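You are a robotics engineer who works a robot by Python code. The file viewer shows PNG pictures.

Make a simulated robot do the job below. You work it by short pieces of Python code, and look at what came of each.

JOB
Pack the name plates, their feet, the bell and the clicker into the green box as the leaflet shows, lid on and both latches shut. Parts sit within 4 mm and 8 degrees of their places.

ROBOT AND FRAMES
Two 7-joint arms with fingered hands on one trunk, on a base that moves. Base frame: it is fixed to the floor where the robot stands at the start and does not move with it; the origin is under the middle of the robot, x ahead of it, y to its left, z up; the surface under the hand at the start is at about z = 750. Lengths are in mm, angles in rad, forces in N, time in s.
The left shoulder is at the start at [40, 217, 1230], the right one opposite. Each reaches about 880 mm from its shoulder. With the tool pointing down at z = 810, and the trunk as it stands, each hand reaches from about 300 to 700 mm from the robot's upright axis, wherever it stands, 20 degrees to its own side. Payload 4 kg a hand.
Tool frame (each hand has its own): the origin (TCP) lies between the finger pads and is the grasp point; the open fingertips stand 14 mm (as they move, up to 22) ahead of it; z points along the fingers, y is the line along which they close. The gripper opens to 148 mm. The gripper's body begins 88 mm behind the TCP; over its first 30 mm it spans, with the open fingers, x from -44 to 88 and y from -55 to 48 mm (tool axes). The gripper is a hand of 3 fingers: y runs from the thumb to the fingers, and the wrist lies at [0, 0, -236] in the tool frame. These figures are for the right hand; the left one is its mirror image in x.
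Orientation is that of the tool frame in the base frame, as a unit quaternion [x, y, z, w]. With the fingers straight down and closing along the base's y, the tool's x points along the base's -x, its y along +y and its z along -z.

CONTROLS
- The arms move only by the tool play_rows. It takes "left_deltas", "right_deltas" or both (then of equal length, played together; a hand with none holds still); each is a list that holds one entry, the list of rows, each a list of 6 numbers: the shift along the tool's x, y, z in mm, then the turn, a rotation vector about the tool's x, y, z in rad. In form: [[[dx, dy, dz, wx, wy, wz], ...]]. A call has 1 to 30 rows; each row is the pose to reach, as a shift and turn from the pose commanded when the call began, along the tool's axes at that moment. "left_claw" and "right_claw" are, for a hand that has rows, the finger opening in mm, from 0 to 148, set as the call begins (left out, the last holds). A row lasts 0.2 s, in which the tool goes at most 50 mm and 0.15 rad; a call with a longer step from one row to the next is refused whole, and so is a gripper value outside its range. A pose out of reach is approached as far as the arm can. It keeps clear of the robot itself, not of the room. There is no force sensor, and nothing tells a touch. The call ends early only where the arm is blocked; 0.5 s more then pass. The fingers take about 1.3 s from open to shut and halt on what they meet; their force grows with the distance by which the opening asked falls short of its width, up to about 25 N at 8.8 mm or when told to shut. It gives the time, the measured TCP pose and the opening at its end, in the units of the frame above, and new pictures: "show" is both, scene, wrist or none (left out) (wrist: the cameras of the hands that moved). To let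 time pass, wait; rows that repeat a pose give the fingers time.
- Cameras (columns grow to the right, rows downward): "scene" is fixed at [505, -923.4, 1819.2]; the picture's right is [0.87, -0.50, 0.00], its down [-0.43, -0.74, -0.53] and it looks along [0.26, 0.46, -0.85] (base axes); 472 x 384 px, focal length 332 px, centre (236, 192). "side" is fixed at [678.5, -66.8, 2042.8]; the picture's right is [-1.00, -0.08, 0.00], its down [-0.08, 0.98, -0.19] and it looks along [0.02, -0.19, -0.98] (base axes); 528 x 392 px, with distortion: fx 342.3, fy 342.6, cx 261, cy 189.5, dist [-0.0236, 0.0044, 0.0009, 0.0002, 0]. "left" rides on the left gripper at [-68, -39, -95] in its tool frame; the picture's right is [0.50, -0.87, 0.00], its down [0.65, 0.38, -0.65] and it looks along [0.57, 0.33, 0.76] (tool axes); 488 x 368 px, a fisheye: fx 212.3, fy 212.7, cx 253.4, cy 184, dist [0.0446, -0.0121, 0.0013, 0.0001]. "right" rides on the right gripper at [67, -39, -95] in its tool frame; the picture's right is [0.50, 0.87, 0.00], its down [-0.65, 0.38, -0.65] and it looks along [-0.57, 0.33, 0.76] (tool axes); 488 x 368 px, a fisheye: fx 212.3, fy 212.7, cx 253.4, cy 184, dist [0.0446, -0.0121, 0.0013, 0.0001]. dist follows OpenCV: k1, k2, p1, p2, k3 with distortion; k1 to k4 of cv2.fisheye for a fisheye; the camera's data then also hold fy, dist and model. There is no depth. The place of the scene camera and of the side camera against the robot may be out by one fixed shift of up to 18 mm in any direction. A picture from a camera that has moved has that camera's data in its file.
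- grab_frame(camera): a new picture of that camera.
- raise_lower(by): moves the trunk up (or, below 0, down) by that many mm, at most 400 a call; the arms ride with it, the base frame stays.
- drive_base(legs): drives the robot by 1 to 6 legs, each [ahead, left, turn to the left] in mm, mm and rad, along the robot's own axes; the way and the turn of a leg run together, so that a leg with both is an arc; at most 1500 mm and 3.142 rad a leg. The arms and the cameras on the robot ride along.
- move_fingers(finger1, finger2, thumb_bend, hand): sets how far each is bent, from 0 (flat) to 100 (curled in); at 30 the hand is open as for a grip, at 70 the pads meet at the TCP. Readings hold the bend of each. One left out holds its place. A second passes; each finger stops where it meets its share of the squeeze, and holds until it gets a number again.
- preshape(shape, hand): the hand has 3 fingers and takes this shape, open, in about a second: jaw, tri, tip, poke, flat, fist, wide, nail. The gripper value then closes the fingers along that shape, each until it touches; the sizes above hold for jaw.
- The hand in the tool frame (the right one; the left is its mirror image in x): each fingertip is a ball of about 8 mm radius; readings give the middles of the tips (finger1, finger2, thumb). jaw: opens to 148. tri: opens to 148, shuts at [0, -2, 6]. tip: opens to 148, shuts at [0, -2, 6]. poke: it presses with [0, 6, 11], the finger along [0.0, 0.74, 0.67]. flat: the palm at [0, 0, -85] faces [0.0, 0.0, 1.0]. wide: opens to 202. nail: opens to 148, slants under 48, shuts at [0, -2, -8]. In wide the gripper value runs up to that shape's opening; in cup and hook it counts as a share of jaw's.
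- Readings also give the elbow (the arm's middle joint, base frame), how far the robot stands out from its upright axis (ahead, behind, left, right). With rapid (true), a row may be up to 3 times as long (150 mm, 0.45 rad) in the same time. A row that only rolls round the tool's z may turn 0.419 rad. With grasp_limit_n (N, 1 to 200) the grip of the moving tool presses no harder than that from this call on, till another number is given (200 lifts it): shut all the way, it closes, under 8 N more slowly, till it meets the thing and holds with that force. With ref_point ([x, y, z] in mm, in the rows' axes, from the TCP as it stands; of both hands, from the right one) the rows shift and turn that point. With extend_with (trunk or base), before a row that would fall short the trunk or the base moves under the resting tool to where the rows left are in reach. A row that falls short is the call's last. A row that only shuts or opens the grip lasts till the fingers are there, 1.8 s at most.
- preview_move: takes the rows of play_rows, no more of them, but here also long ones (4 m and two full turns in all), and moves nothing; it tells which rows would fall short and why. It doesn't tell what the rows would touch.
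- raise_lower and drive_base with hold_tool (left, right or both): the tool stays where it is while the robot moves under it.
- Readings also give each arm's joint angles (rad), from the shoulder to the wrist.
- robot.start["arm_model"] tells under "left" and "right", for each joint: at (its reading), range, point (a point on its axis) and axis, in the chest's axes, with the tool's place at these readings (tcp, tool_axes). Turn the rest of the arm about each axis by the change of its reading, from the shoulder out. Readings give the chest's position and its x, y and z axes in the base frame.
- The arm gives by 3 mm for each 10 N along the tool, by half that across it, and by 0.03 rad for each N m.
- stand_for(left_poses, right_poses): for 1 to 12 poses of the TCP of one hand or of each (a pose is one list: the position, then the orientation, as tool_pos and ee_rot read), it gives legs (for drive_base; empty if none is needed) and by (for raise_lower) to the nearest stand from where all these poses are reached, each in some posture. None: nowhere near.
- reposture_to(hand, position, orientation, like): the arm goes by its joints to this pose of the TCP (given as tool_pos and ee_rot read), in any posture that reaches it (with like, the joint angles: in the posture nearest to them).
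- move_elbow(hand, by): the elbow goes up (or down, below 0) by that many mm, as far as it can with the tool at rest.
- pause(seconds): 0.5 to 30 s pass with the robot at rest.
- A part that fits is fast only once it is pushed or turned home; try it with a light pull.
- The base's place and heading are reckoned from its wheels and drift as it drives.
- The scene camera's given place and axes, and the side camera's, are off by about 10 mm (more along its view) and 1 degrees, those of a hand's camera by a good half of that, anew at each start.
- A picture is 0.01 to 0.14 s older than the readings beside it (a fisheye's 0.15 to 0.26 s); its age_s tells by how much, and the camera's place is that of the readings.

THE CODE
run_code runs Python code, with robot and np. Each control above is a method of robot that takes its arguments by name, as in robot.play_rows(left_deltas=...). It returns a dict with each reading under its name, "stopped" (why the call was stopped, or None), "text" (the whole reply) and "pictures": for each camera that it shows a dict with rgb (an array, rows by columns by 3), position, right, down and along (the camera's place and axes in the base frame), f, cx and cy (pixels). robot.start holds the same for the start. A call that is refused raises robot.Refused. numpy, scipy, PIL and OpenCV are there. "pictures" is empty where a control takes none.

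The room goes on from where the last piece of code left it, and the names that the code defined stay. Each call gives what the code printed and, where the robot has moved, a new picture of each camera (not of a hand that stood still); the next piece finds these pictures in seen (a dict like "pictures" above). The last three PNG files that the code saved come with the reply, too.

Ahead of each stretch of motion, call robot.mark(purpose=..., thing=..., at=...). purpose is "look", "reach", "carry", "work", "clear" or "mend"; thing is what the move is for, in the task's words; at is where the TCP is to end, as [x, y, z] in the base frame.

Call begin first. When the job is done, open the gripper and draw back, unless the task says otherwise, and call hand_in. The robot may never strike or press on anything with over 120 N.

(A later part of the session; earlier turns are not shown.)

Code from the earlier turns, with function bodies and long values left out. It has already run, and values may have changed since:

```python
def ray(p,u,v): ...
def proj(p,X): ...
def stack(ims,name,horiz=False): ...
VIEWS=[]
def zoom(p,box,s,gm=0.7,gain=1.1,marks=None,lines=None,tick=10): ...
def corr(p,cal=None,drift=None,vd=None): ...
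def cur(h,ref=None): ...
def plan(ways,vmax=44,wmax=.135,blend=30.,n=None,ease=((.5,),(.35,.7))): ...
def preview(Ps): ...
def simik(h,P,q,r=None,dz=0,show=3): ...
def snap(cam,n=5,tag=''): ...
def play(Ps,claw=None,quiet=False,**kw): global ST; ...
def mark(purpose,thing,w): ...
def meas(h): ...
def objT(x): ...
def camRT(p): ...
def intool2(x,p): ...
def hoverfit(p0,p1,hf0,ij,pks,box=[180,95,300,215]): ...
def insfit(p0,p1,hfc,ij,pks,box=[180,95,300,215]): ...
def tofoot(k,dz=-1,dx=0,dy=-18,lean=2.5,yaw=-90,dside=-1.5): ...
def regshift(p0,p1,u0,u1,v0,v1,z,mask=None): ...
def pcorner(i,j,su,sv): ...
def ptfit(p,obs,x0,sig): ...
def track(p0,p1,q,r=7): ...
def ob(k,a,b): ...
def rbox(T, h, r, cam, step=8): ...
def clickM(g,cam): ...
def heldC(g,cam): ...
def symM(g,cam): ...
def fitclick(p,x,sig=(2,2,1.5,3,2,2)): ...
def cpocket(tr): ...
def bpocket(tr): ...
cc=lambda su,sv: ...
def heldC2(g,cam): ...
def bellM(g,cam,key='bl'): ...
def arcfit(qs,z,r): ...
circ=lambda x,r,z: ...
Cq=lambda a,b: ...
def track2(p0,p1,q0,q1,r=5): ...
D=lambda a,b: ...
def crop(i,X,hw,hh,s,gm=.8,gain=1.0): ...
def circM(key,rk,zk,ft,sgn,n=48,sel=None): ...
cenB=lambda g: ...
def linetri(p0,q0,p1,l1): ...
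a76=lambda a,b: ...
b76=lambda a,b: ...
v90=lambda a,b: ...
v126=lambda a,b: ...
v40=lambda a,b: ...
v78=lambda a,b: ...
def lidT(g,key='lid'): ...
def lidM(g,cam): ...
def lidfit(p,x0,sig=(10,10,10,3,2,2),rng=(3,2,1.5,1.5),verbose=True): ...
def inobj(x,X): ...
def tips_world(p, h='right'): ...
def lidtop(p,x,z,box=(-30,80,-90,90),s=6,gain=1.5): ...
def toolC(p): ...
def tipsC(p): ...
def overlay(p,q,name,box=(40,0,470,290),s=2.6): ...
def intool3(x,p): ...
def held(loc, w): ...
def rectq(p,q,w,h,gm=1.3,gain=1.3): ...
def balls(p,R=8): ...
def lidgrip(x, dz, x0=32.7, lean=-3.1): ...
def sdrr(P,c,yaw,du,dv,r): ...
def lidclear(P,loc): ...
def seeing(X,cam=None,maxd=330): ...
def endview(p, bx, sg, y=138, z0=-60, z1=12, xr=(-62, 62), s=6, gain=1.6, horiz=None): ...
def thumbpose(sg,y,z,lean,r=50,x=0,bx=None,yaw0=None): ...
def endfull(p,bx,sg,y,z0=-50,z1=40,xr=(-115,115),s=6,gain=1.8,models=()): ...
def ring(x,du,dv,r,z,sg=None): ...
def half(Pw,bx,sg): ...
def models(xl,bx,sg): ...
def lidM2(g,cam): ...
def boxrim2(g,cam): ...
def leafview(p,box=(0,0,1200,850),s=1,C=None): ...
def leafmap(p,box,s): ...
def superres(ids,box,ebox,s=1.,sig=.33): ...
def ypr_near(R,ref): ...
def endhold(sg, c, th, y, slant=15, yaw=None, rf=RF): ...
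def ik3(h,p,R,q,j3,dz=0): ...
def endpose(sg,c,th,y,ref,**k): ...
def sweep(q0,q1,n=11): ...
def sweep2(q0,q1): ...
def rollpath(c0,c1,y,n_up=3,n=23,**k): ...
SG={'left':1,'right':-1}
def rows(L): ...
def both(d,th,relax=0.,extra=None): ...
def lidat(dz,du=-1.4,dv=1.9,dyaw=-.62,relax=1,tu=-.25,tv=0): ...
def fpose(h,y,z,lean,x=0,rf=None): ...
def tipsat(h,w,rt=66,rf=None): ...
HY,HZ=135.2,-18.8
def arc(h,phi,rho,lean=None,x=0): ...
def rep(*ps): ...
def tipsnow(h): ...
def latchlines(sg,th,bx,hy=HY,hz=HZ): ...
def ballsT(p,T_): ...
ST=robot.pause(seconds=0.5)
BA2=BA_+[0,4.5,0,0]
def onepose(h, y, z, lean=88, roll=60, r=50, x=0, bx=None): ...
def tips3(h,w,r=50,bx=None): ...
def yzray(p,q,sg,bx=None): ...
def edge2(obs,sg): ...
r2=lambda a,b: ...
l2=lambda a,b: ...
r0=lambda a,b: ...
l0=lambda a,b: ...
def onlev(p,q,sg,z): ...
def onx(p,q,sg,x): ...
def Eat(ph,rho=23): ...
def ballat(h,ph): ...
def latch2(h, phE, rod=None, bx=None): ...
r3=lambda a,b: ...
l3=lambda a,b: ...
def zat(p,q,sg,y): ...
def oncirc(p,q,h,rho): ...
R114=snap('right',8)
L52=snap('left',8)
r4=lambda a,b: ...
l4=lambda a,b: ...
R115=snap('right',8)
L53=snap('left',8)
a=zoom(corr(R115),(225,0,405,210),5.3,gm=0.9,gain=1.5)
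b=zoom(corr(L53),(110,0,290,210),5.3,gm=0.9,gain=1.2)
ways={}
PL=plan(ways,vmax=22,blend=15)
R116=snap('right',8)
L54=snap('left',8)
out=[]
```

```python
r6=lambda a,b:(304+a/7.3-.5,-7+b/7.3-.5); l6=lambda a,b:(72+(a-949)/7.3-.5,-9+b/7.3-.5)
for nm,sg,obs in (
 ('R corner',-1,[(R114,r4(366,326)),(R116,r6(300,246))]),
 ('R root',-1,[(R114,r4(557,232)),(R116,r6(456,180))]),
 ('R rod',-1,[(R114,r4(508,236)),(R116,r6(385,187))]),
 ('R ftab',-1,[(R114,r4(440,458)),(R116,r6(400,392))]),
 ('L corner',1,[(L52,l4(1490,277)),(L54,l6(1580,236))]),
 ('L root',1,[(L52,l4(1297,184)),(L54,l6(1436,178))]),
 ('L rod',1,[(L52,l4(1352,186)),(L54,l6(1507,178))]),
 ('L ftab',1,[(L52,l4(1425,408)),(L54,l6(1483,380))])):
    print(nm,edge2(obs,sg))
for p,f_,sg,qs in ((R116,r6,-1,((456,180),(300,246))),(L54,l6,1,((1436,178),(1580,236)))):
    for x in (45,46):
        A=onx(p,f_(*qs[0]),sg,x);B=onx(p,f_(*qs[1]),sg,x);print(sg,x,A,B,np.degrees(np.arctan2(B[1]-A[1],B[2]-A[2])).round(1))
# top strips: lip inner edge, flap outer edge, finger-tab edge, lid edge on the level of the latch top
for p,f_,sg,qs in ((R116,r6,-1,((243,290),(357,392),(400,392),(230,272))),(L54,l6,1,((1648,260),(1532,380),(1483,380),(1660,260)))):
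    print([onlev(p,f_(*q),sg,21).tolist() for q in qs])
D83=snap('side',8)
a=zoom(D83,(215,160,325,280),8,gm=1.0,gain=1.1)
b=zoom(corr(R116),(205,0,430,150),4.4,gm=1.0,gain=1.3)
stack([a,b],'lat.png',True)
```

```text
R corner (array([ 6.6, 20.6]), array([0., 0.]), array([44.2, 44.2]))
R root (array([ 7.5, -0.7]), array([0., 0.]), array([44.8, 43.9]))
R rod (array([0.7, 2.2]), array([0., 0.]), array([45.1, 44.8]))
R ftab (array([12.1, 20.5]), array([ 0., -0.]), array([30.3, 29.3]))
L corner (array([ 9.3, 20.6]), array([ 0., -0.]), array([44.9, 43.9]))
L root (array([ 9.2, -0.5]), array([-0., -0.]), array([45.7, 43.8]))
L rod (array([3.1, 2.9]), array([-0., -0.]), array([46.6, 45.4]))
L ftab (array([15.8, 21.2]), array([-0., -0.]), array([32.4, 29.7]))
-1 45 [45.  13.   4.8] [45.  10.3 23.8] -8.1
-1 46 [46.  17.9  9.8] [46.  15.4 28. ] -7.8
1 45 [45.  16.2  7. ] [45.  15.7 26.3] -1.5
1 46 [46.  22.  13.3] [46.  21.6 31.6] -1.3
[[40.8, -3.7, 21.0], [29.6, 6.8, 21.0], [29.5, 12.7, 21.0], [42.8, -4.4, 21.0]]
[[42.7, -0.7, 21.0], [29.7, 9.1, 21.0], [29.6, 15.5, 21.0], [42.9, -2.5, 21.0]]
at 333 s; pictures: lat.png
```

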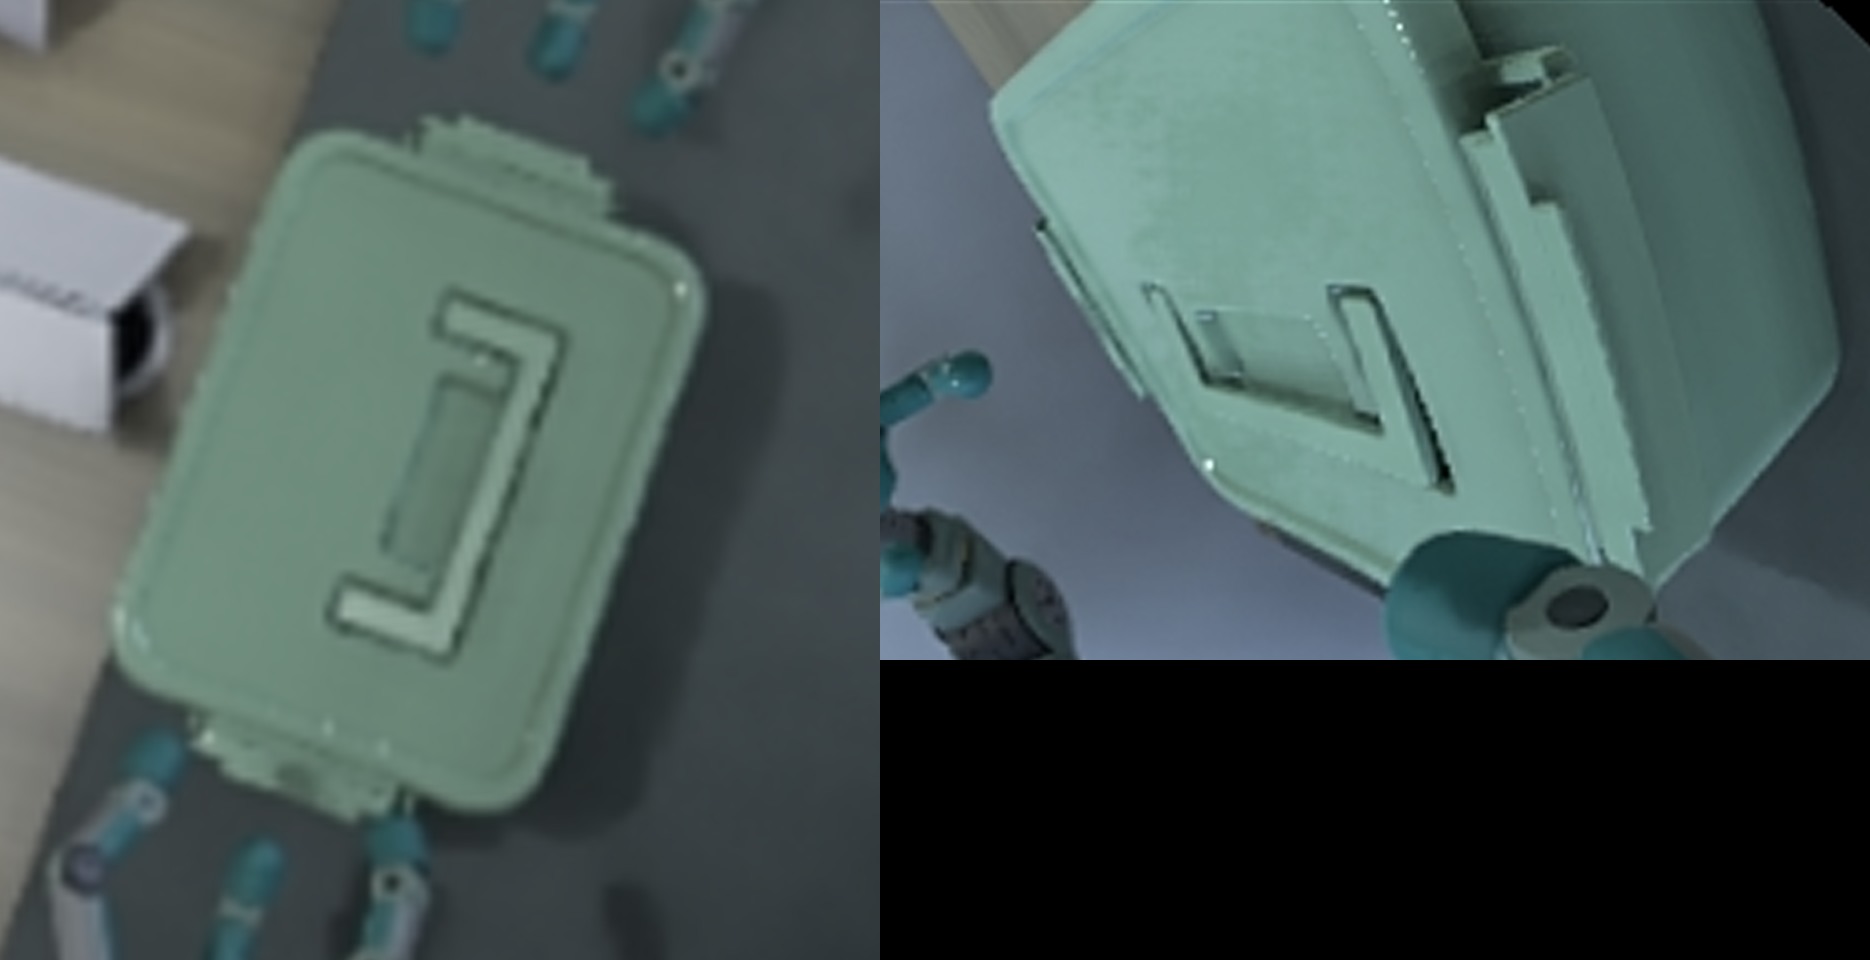

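```python
a=zoom(corr(R116),(255,50,345,125),10.5,gm=1.1,gain=1.4)
b=zoom(corr(L54),(160,45,250,120),10.5,gm=1.1,gain=1.15)
stack([a,b],'lat.png',True)
a=zoom(D83,(195,55,285,145),9,gm=1.6,gain=1.1)
b=zoom(D83,(222,175,312,265),9,gm=1.2,gain=1.4)
stack([a,b],'lat2.png',True)
```

```text
at 333 s; pictures: lat.png, lat2.png
```

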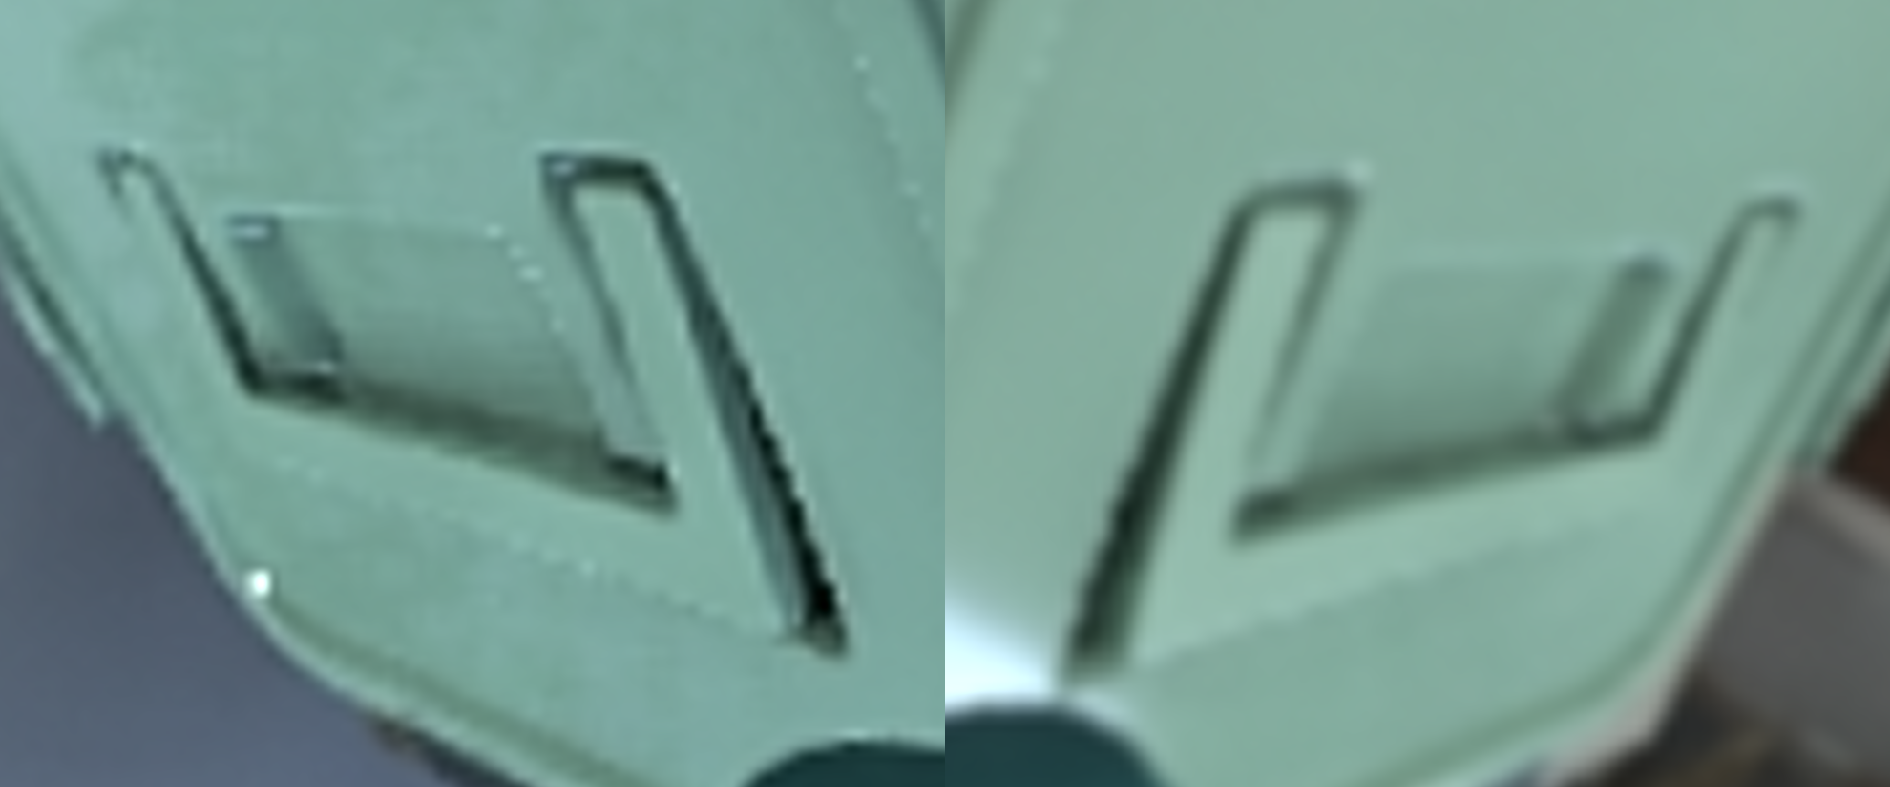

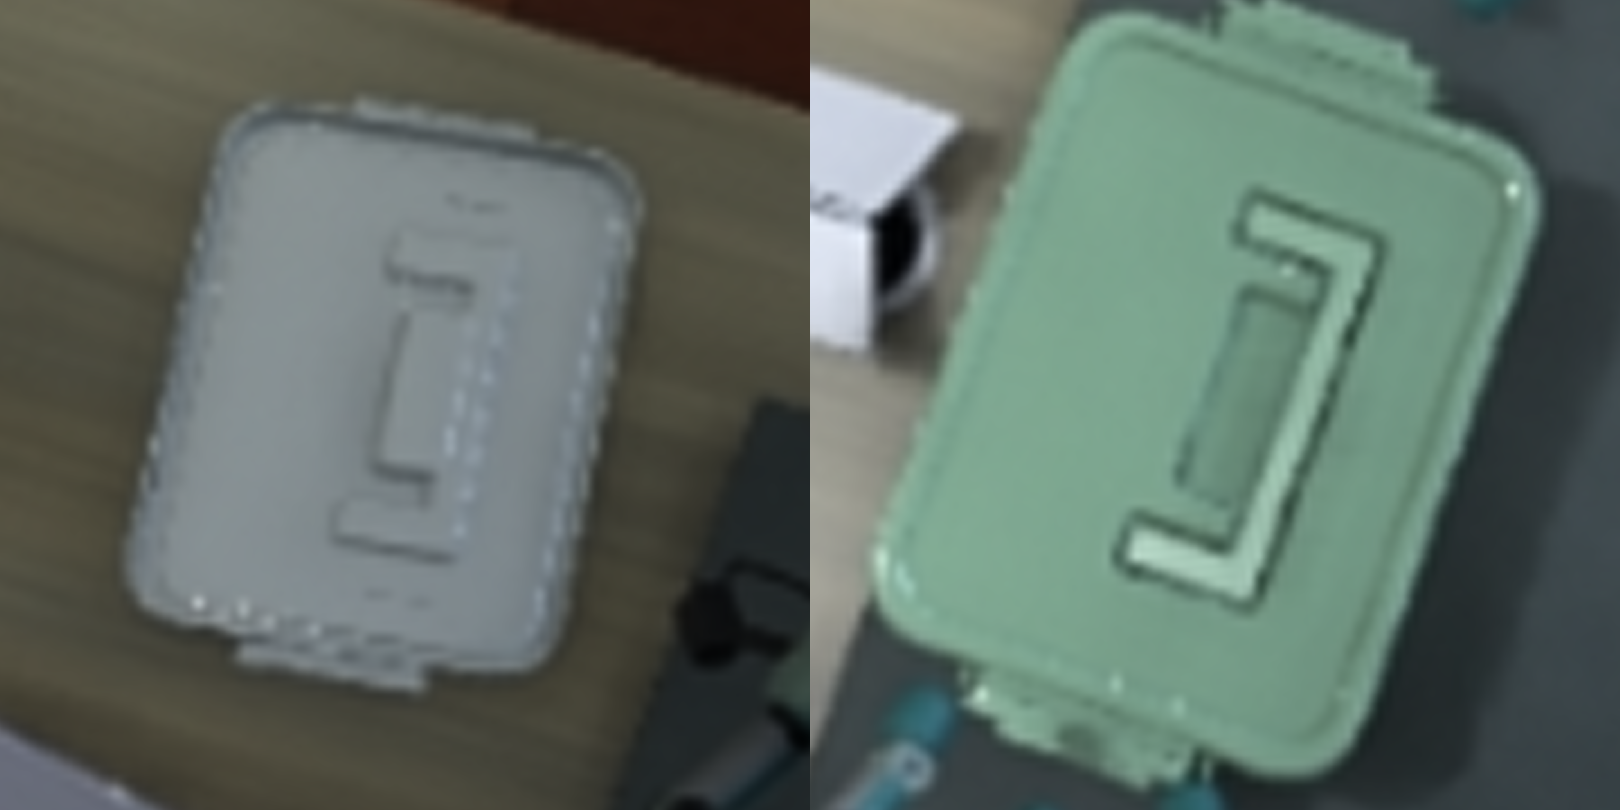

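```python
rh=lambda a,b:(255+a/10.5-.5,50+b/10.5-.5); lh=lambda a,b:(160+(a-945)/10.5-.5,45+b/10.5-.5)
def tri2(qr,ql):
    A=np.zeros((3,3));b=np.zeros(3);L_=[]
    for p,q in ((R116,qr),(L54,ql)):
        c=corr(p);o=np.array(c['position']);d=ray(c,*q);M=np.eye(3)-np.outer(d,d);A+=M;b+=M@o;L_.append((o,M))
    X=np.linalg.solve(A,b)
    return inobj(np.r_[BA2[:4],0,0],X[None])[0].round(1), round(float(np.linalg.norm(L_[0][1]@(X-L_[0][0]))),1)
print('bar inner R',tri2(rh(675,515),lh(1655,440)))
print('bar inner L',tri2(rh(250,395),lh(1235,548)))
print('hinge end R',tri2(rh(578,190),lh(1755,222)))
print('hinge end L',tri2(rh(150,172),lh(1335,207)))
print('recess corner L',tri2(rh(228,215),lh(1385,255)))
print('recess corner R',tri2(rh(505,235),lh(1672,258)))
try:
    im=leafview(VIEWS[0]) if False else None
except Exception as e: print(e)
import os,glob
print(sorted(glob.glob('*.png')))
```

```text
bar inner R (array([-31.4, -54.1,  -0.7]), 1.0)
bar inner L (array([-30.2,  59.7,   0.5]), 0.0)
hinge end R (array([  5.2, -56.3,  -4.2]), 0.1)
hinge end L (array([ 7.2, 60.5, -3.5]), 0.4)
recess corner L (array([-0.1, 42.8, -4.9]), 0.9)
recess corner R (array([ -1.3, -34.9,  -4.8]), 0.1)
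['a.png', 'b.png', 'c.png', 'lat.png', 'lat2.png', 'x.png']
at 333 s; pictures: none, as the robot has not moved
```

```python
ways={h:[cur(h)+np.array([-25,SG[h]*35,85,0,0,0])] for h in ('left','right')}
PL=plan(ways,vmax=30)
preview(PL)
for h in PL:
    try: simik(h,PL[h],np.array(ST[h+'_joints'] if h+'_joints' in ST else {'left':[1.23,0.68,-0.98,1.38,-1.28,1.41,-0.42],'right':[1.54,0.92,-1.56,1.16,-0.84,1.59,-0.93]}[h]),show=2)
    except Exception as e: print('simik',e)
print(PL['left'].round(0))
```

```text
every row is in reach
left fingertips at the last pose, as now bent (base frame): [[711.0, -5.0, 1028.0], [663.0, -18.0, 1098.0], [746.0, -41.0, 1099.0]]
right fingertips at the last pose, as now bent (base frame): [[605.0, -404.0, 1028.0], [570.0, -369.0, 1098.0], [654.0, -391.0, 1098.0]]
0 [ 712.  125. 1003.   59.   -1.  -70.] [ 1.25  0.69 -0.98  1.38 -1.28  1.42 -0.41] elbow [ 476.  466. 1006.] err 0.0
2 [ 698.  144. 1051.   59.   -1.  -70.] [ 1.32  0.74 -0.95  1.42 -1.26  1.47 -0.35] elbow [ 469.  483. 1030.] err 0.0
4 [ 691.  155. 1076.   59.   -1.  -70.] [ 1.36  0.76 -0.94  1.43 -1.26  1.5  -0.32] elbow [ 466.  489. 1043.] err 0.0
0 [ 707. -205. 1003.  119.    1.   70.] [ 1.56  0.92 -1.56  1.13 -0.85  1.64 -0.94] elbow [ 424. -451. 1084.] err 0.0
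2 [ 693. -224. 1051.  119.    1.   70.] [ 1.66  0.97 -1.56  1.14 -0.88  1.72 -0.9 ] elbow [ 411. -462. 1106.] err 0.0
4 [ 685. -235. 1076.  119.    1.   70.] [ 1.71  0.98 -1.56  1.13 -0.9   1.77 -0.88] elbow [ 405. -466. 1117.] err 0.0
[[ 712.  125. 1003.   59.   -1.  -70.]
 [ 705.  135. 1027.   59.   -1.  -70.]
 [ 698.  144. 1051.   59.   -1.  -70.]
 [ 693.  151. 1068.   59.   -1.  -70.]
 [ 691.  155. 1076.   59.   -1.  -70.]]
at 333 s; pictures: scene, side
```

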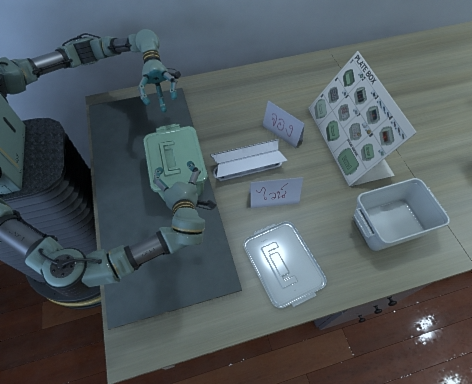

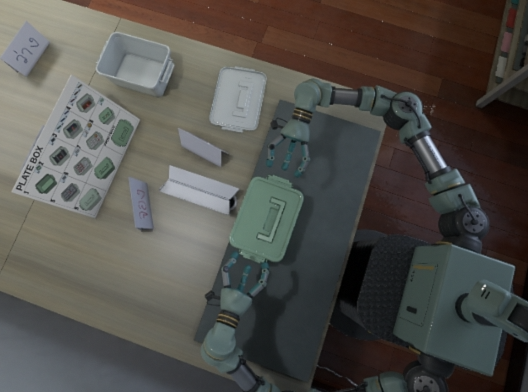

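```python
mark('clear','green box',PL['left'][-1])
r=play(PL,{'left':148,'right':148})
D84=snap('side',8); S99=snap('scene',8); R117=snap('right',6); L55=snap('left',6)
s0=[v for v in VIEWS if v['cam']=='side'][0]; c0=[v for v in VIEWS if v['cam']=='scene'][0]
stack([zoom(s0,(0,0,400,392),2.3),zoom(D84,(0,0,400,392),2.3)],'lat.png',True)
stack([zoom(c0,(60,20,472,340),2.3),zoom(S99,(60,20,472,340),2.3)],'lat2.png',True)
```

```text
left at [ 691.   156.  1078.1   59.2   -1.2  -69.8] cmd-err [ 0.3  1.3  1.9  0.2 -0.   0.2] open 146.5 bend [30.0, 30.0, 31.0] 
   tips [[-71.1, 40.4, 5.6], [71.4, 40.2, 6.5], [0.0, -81.4, 5.6]] q [ 1.36  0.78 -0.94  1.45 -1.26  1.51 -0.31] elbow [ 460.  493. 1048.]
right at [ 685.3 -233.  1075.7  118.8    1.4   70.3] cmd-err [ 0.2  1.7 -0.5 -0.2  0.2  0.3] open 147.5 bend [30.0, 30.0, 30.0] 
   tips [[71.4, 40.5, 6.2], [-70.2, 41.4, 6.5], [-0.7, -81.5, 5.9]] q [ 1.7   1.   -1.53  1.17 -0.91  1.75 -0.85] elbow [ 399. -473. 1114.]
t 334.6 stopped None chest z 1084.6
at 335 s; pictures: scene, right, left, side, lat.png, lat2.png
```

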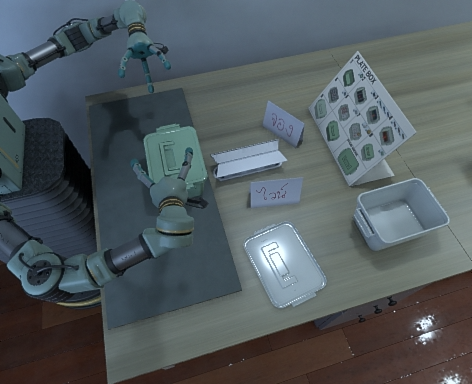

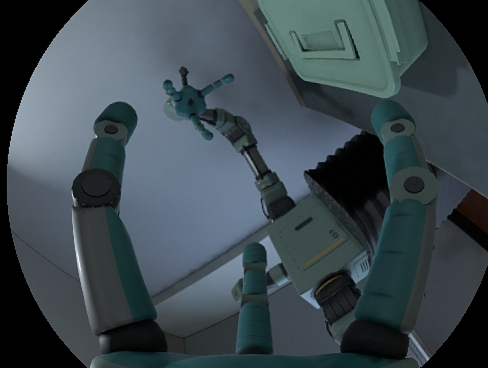

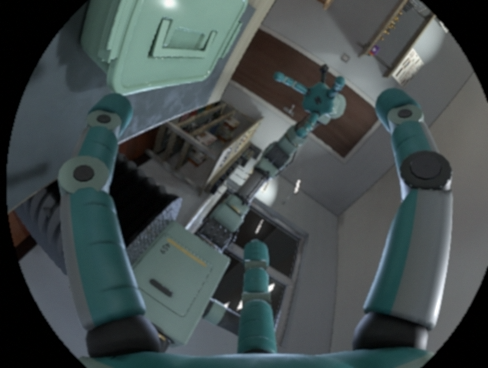

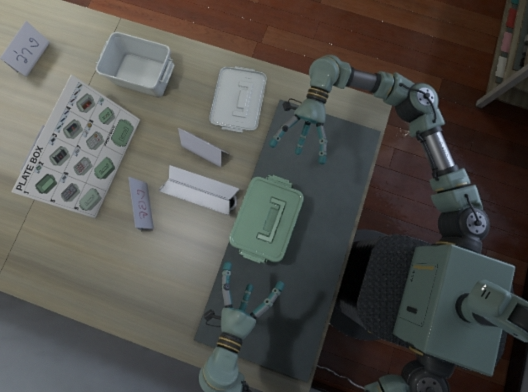

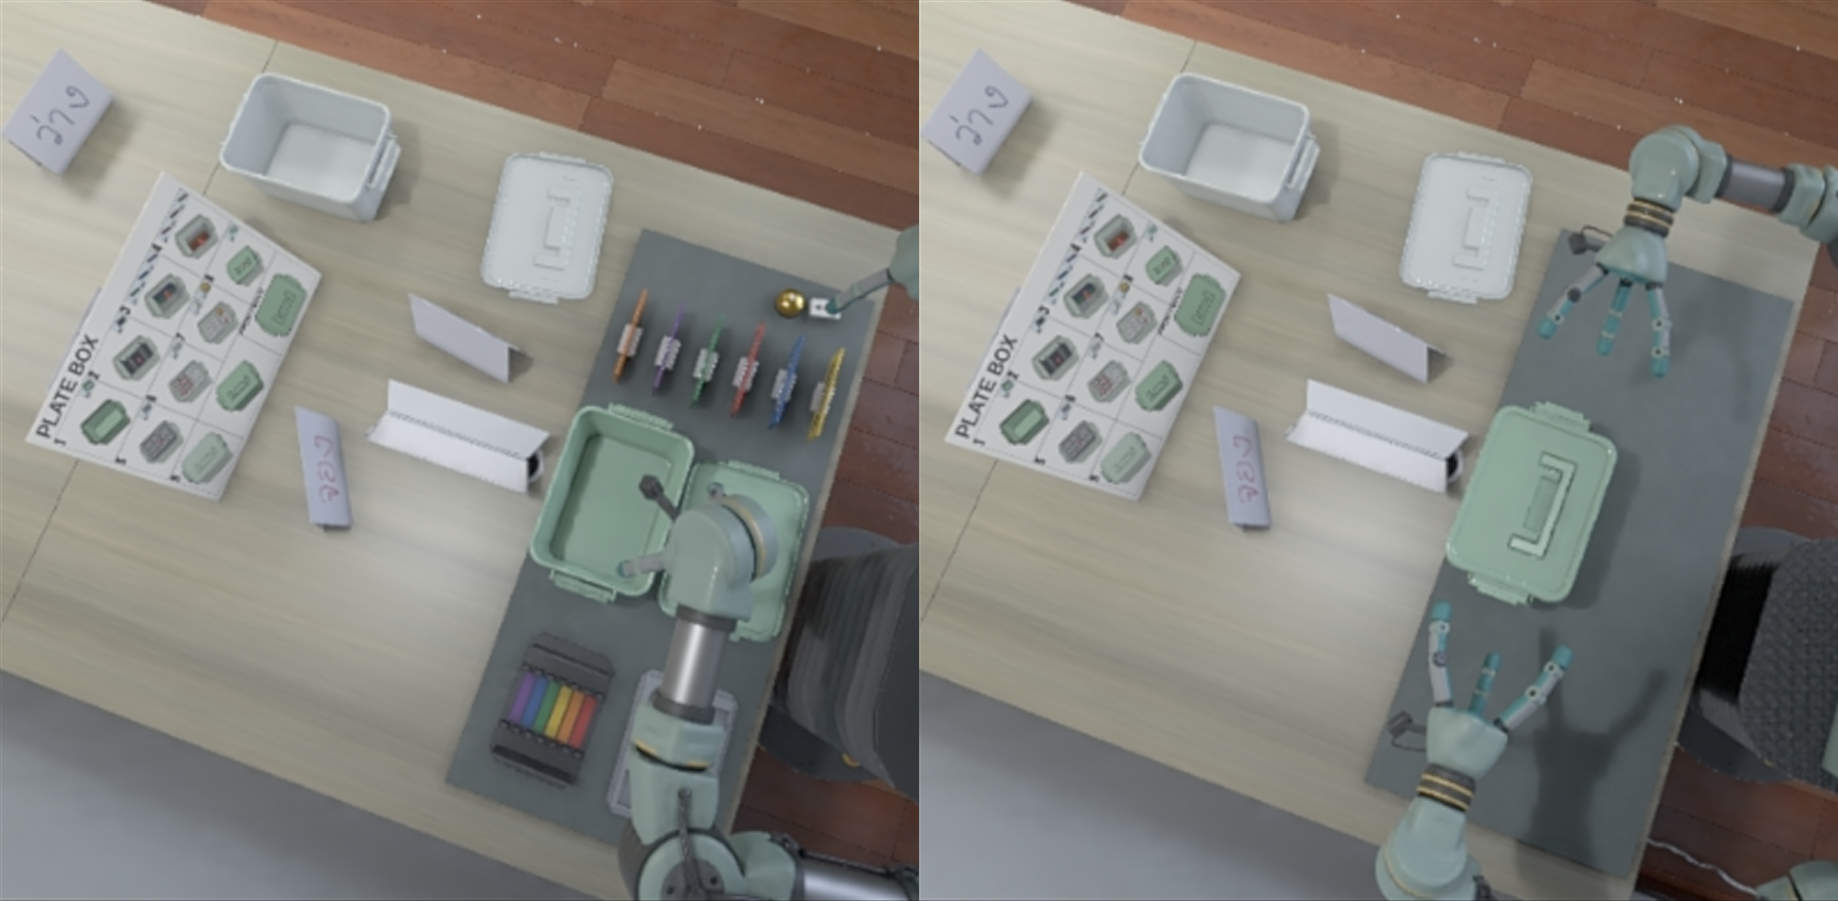

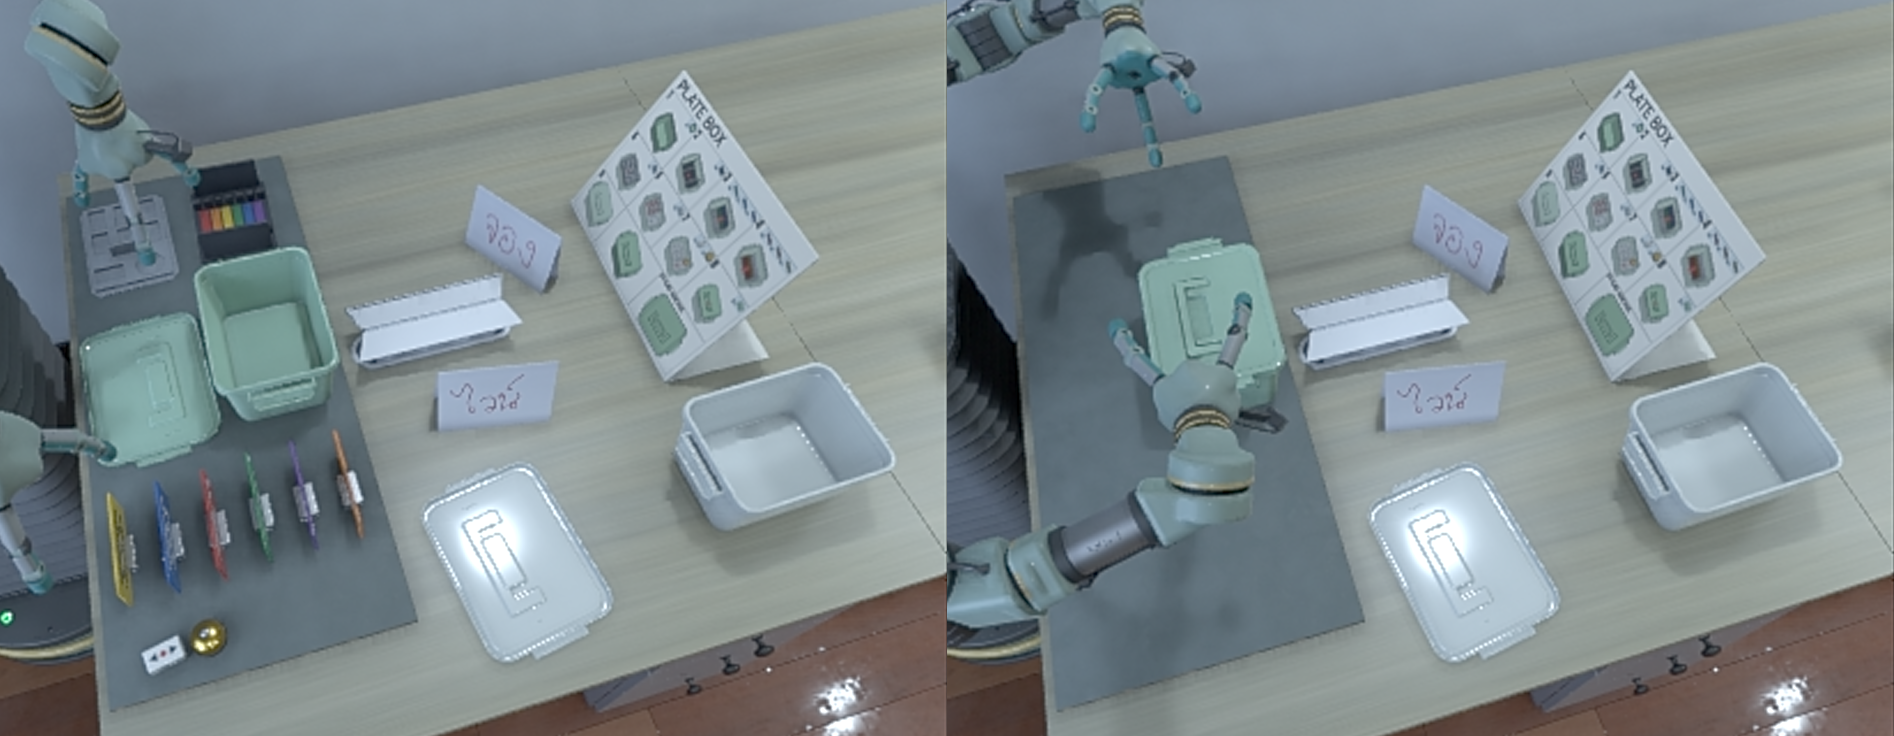

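```python
a=zoom(corr(R117),(250,0,440,110),5,gm=1.0,gain=1.35)
b=zoom(corr(L55),(70,0,260,110),5,gm=1.0,gain=1.15)
stack([a,b],'lat.png',True)
stack([zoom(D83,(215,160,325,280),7,gm=1.0,gain=1.1),zoom(D84,(215,160,325,280),7,gm=1.0,gain=1.1)],'lat2.png',True)
```

```text
at 335 s; pictures: lat.png, lat2.png
```

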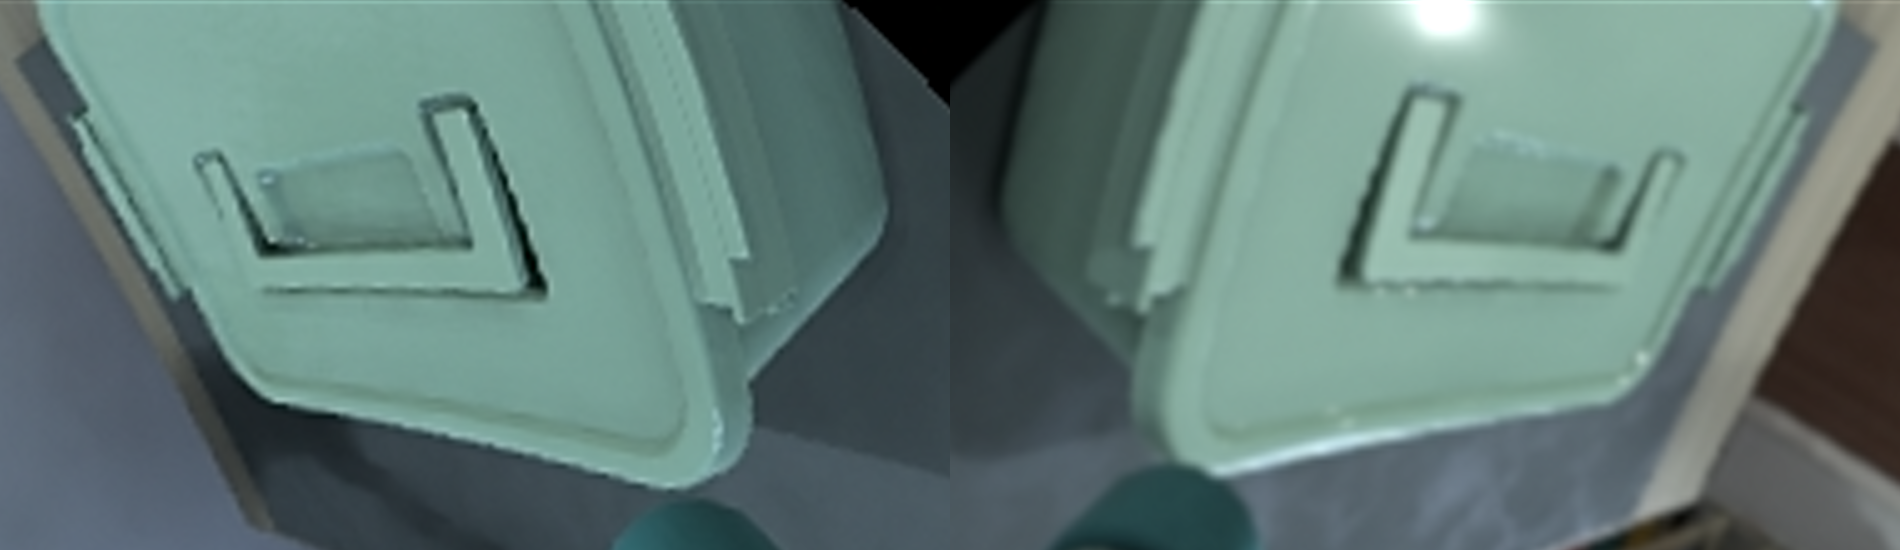

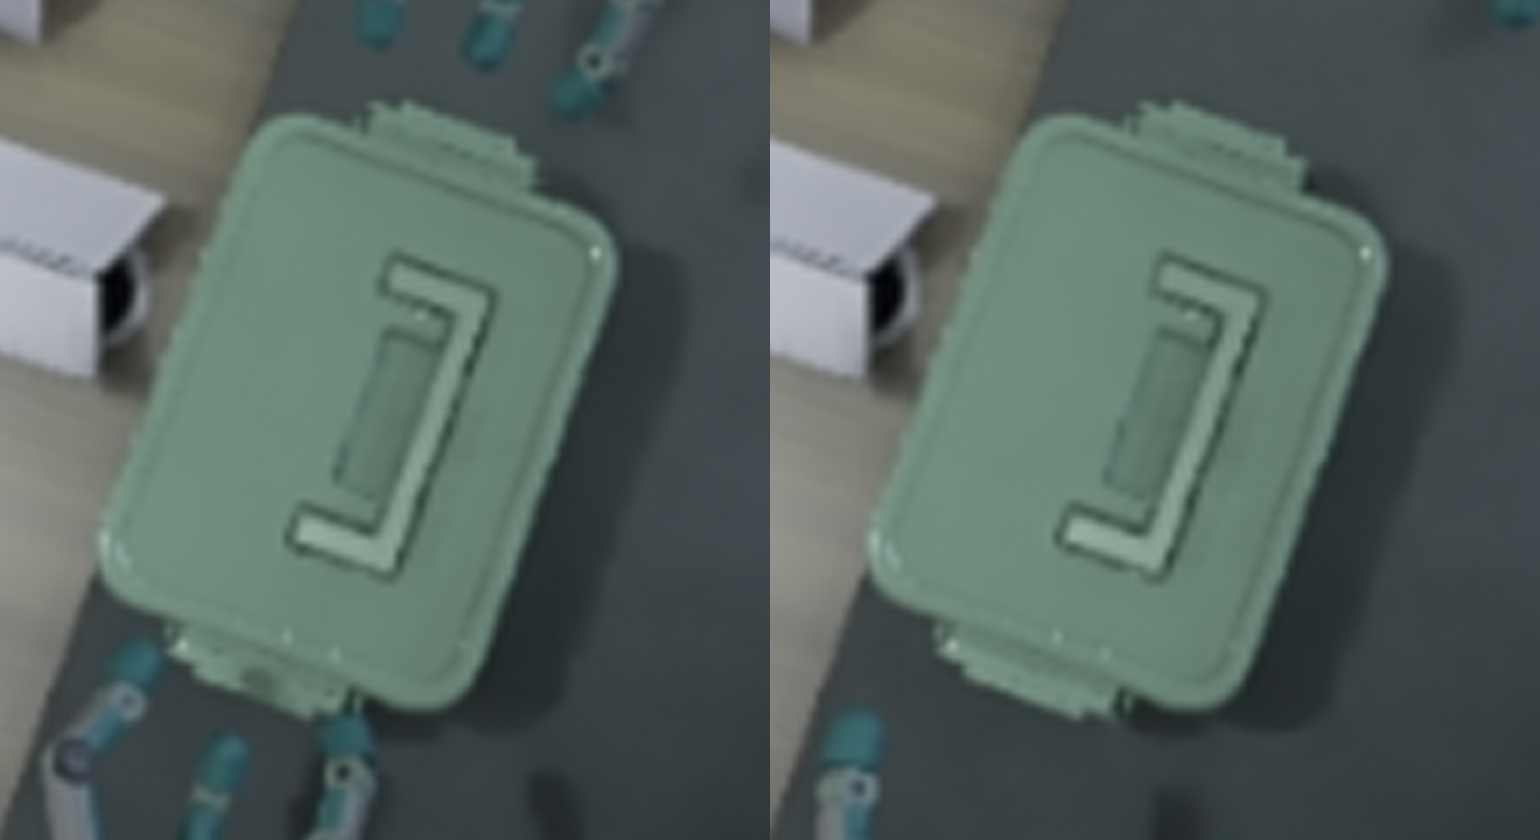

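Request:
hand_in()

```text
Handed in.
```

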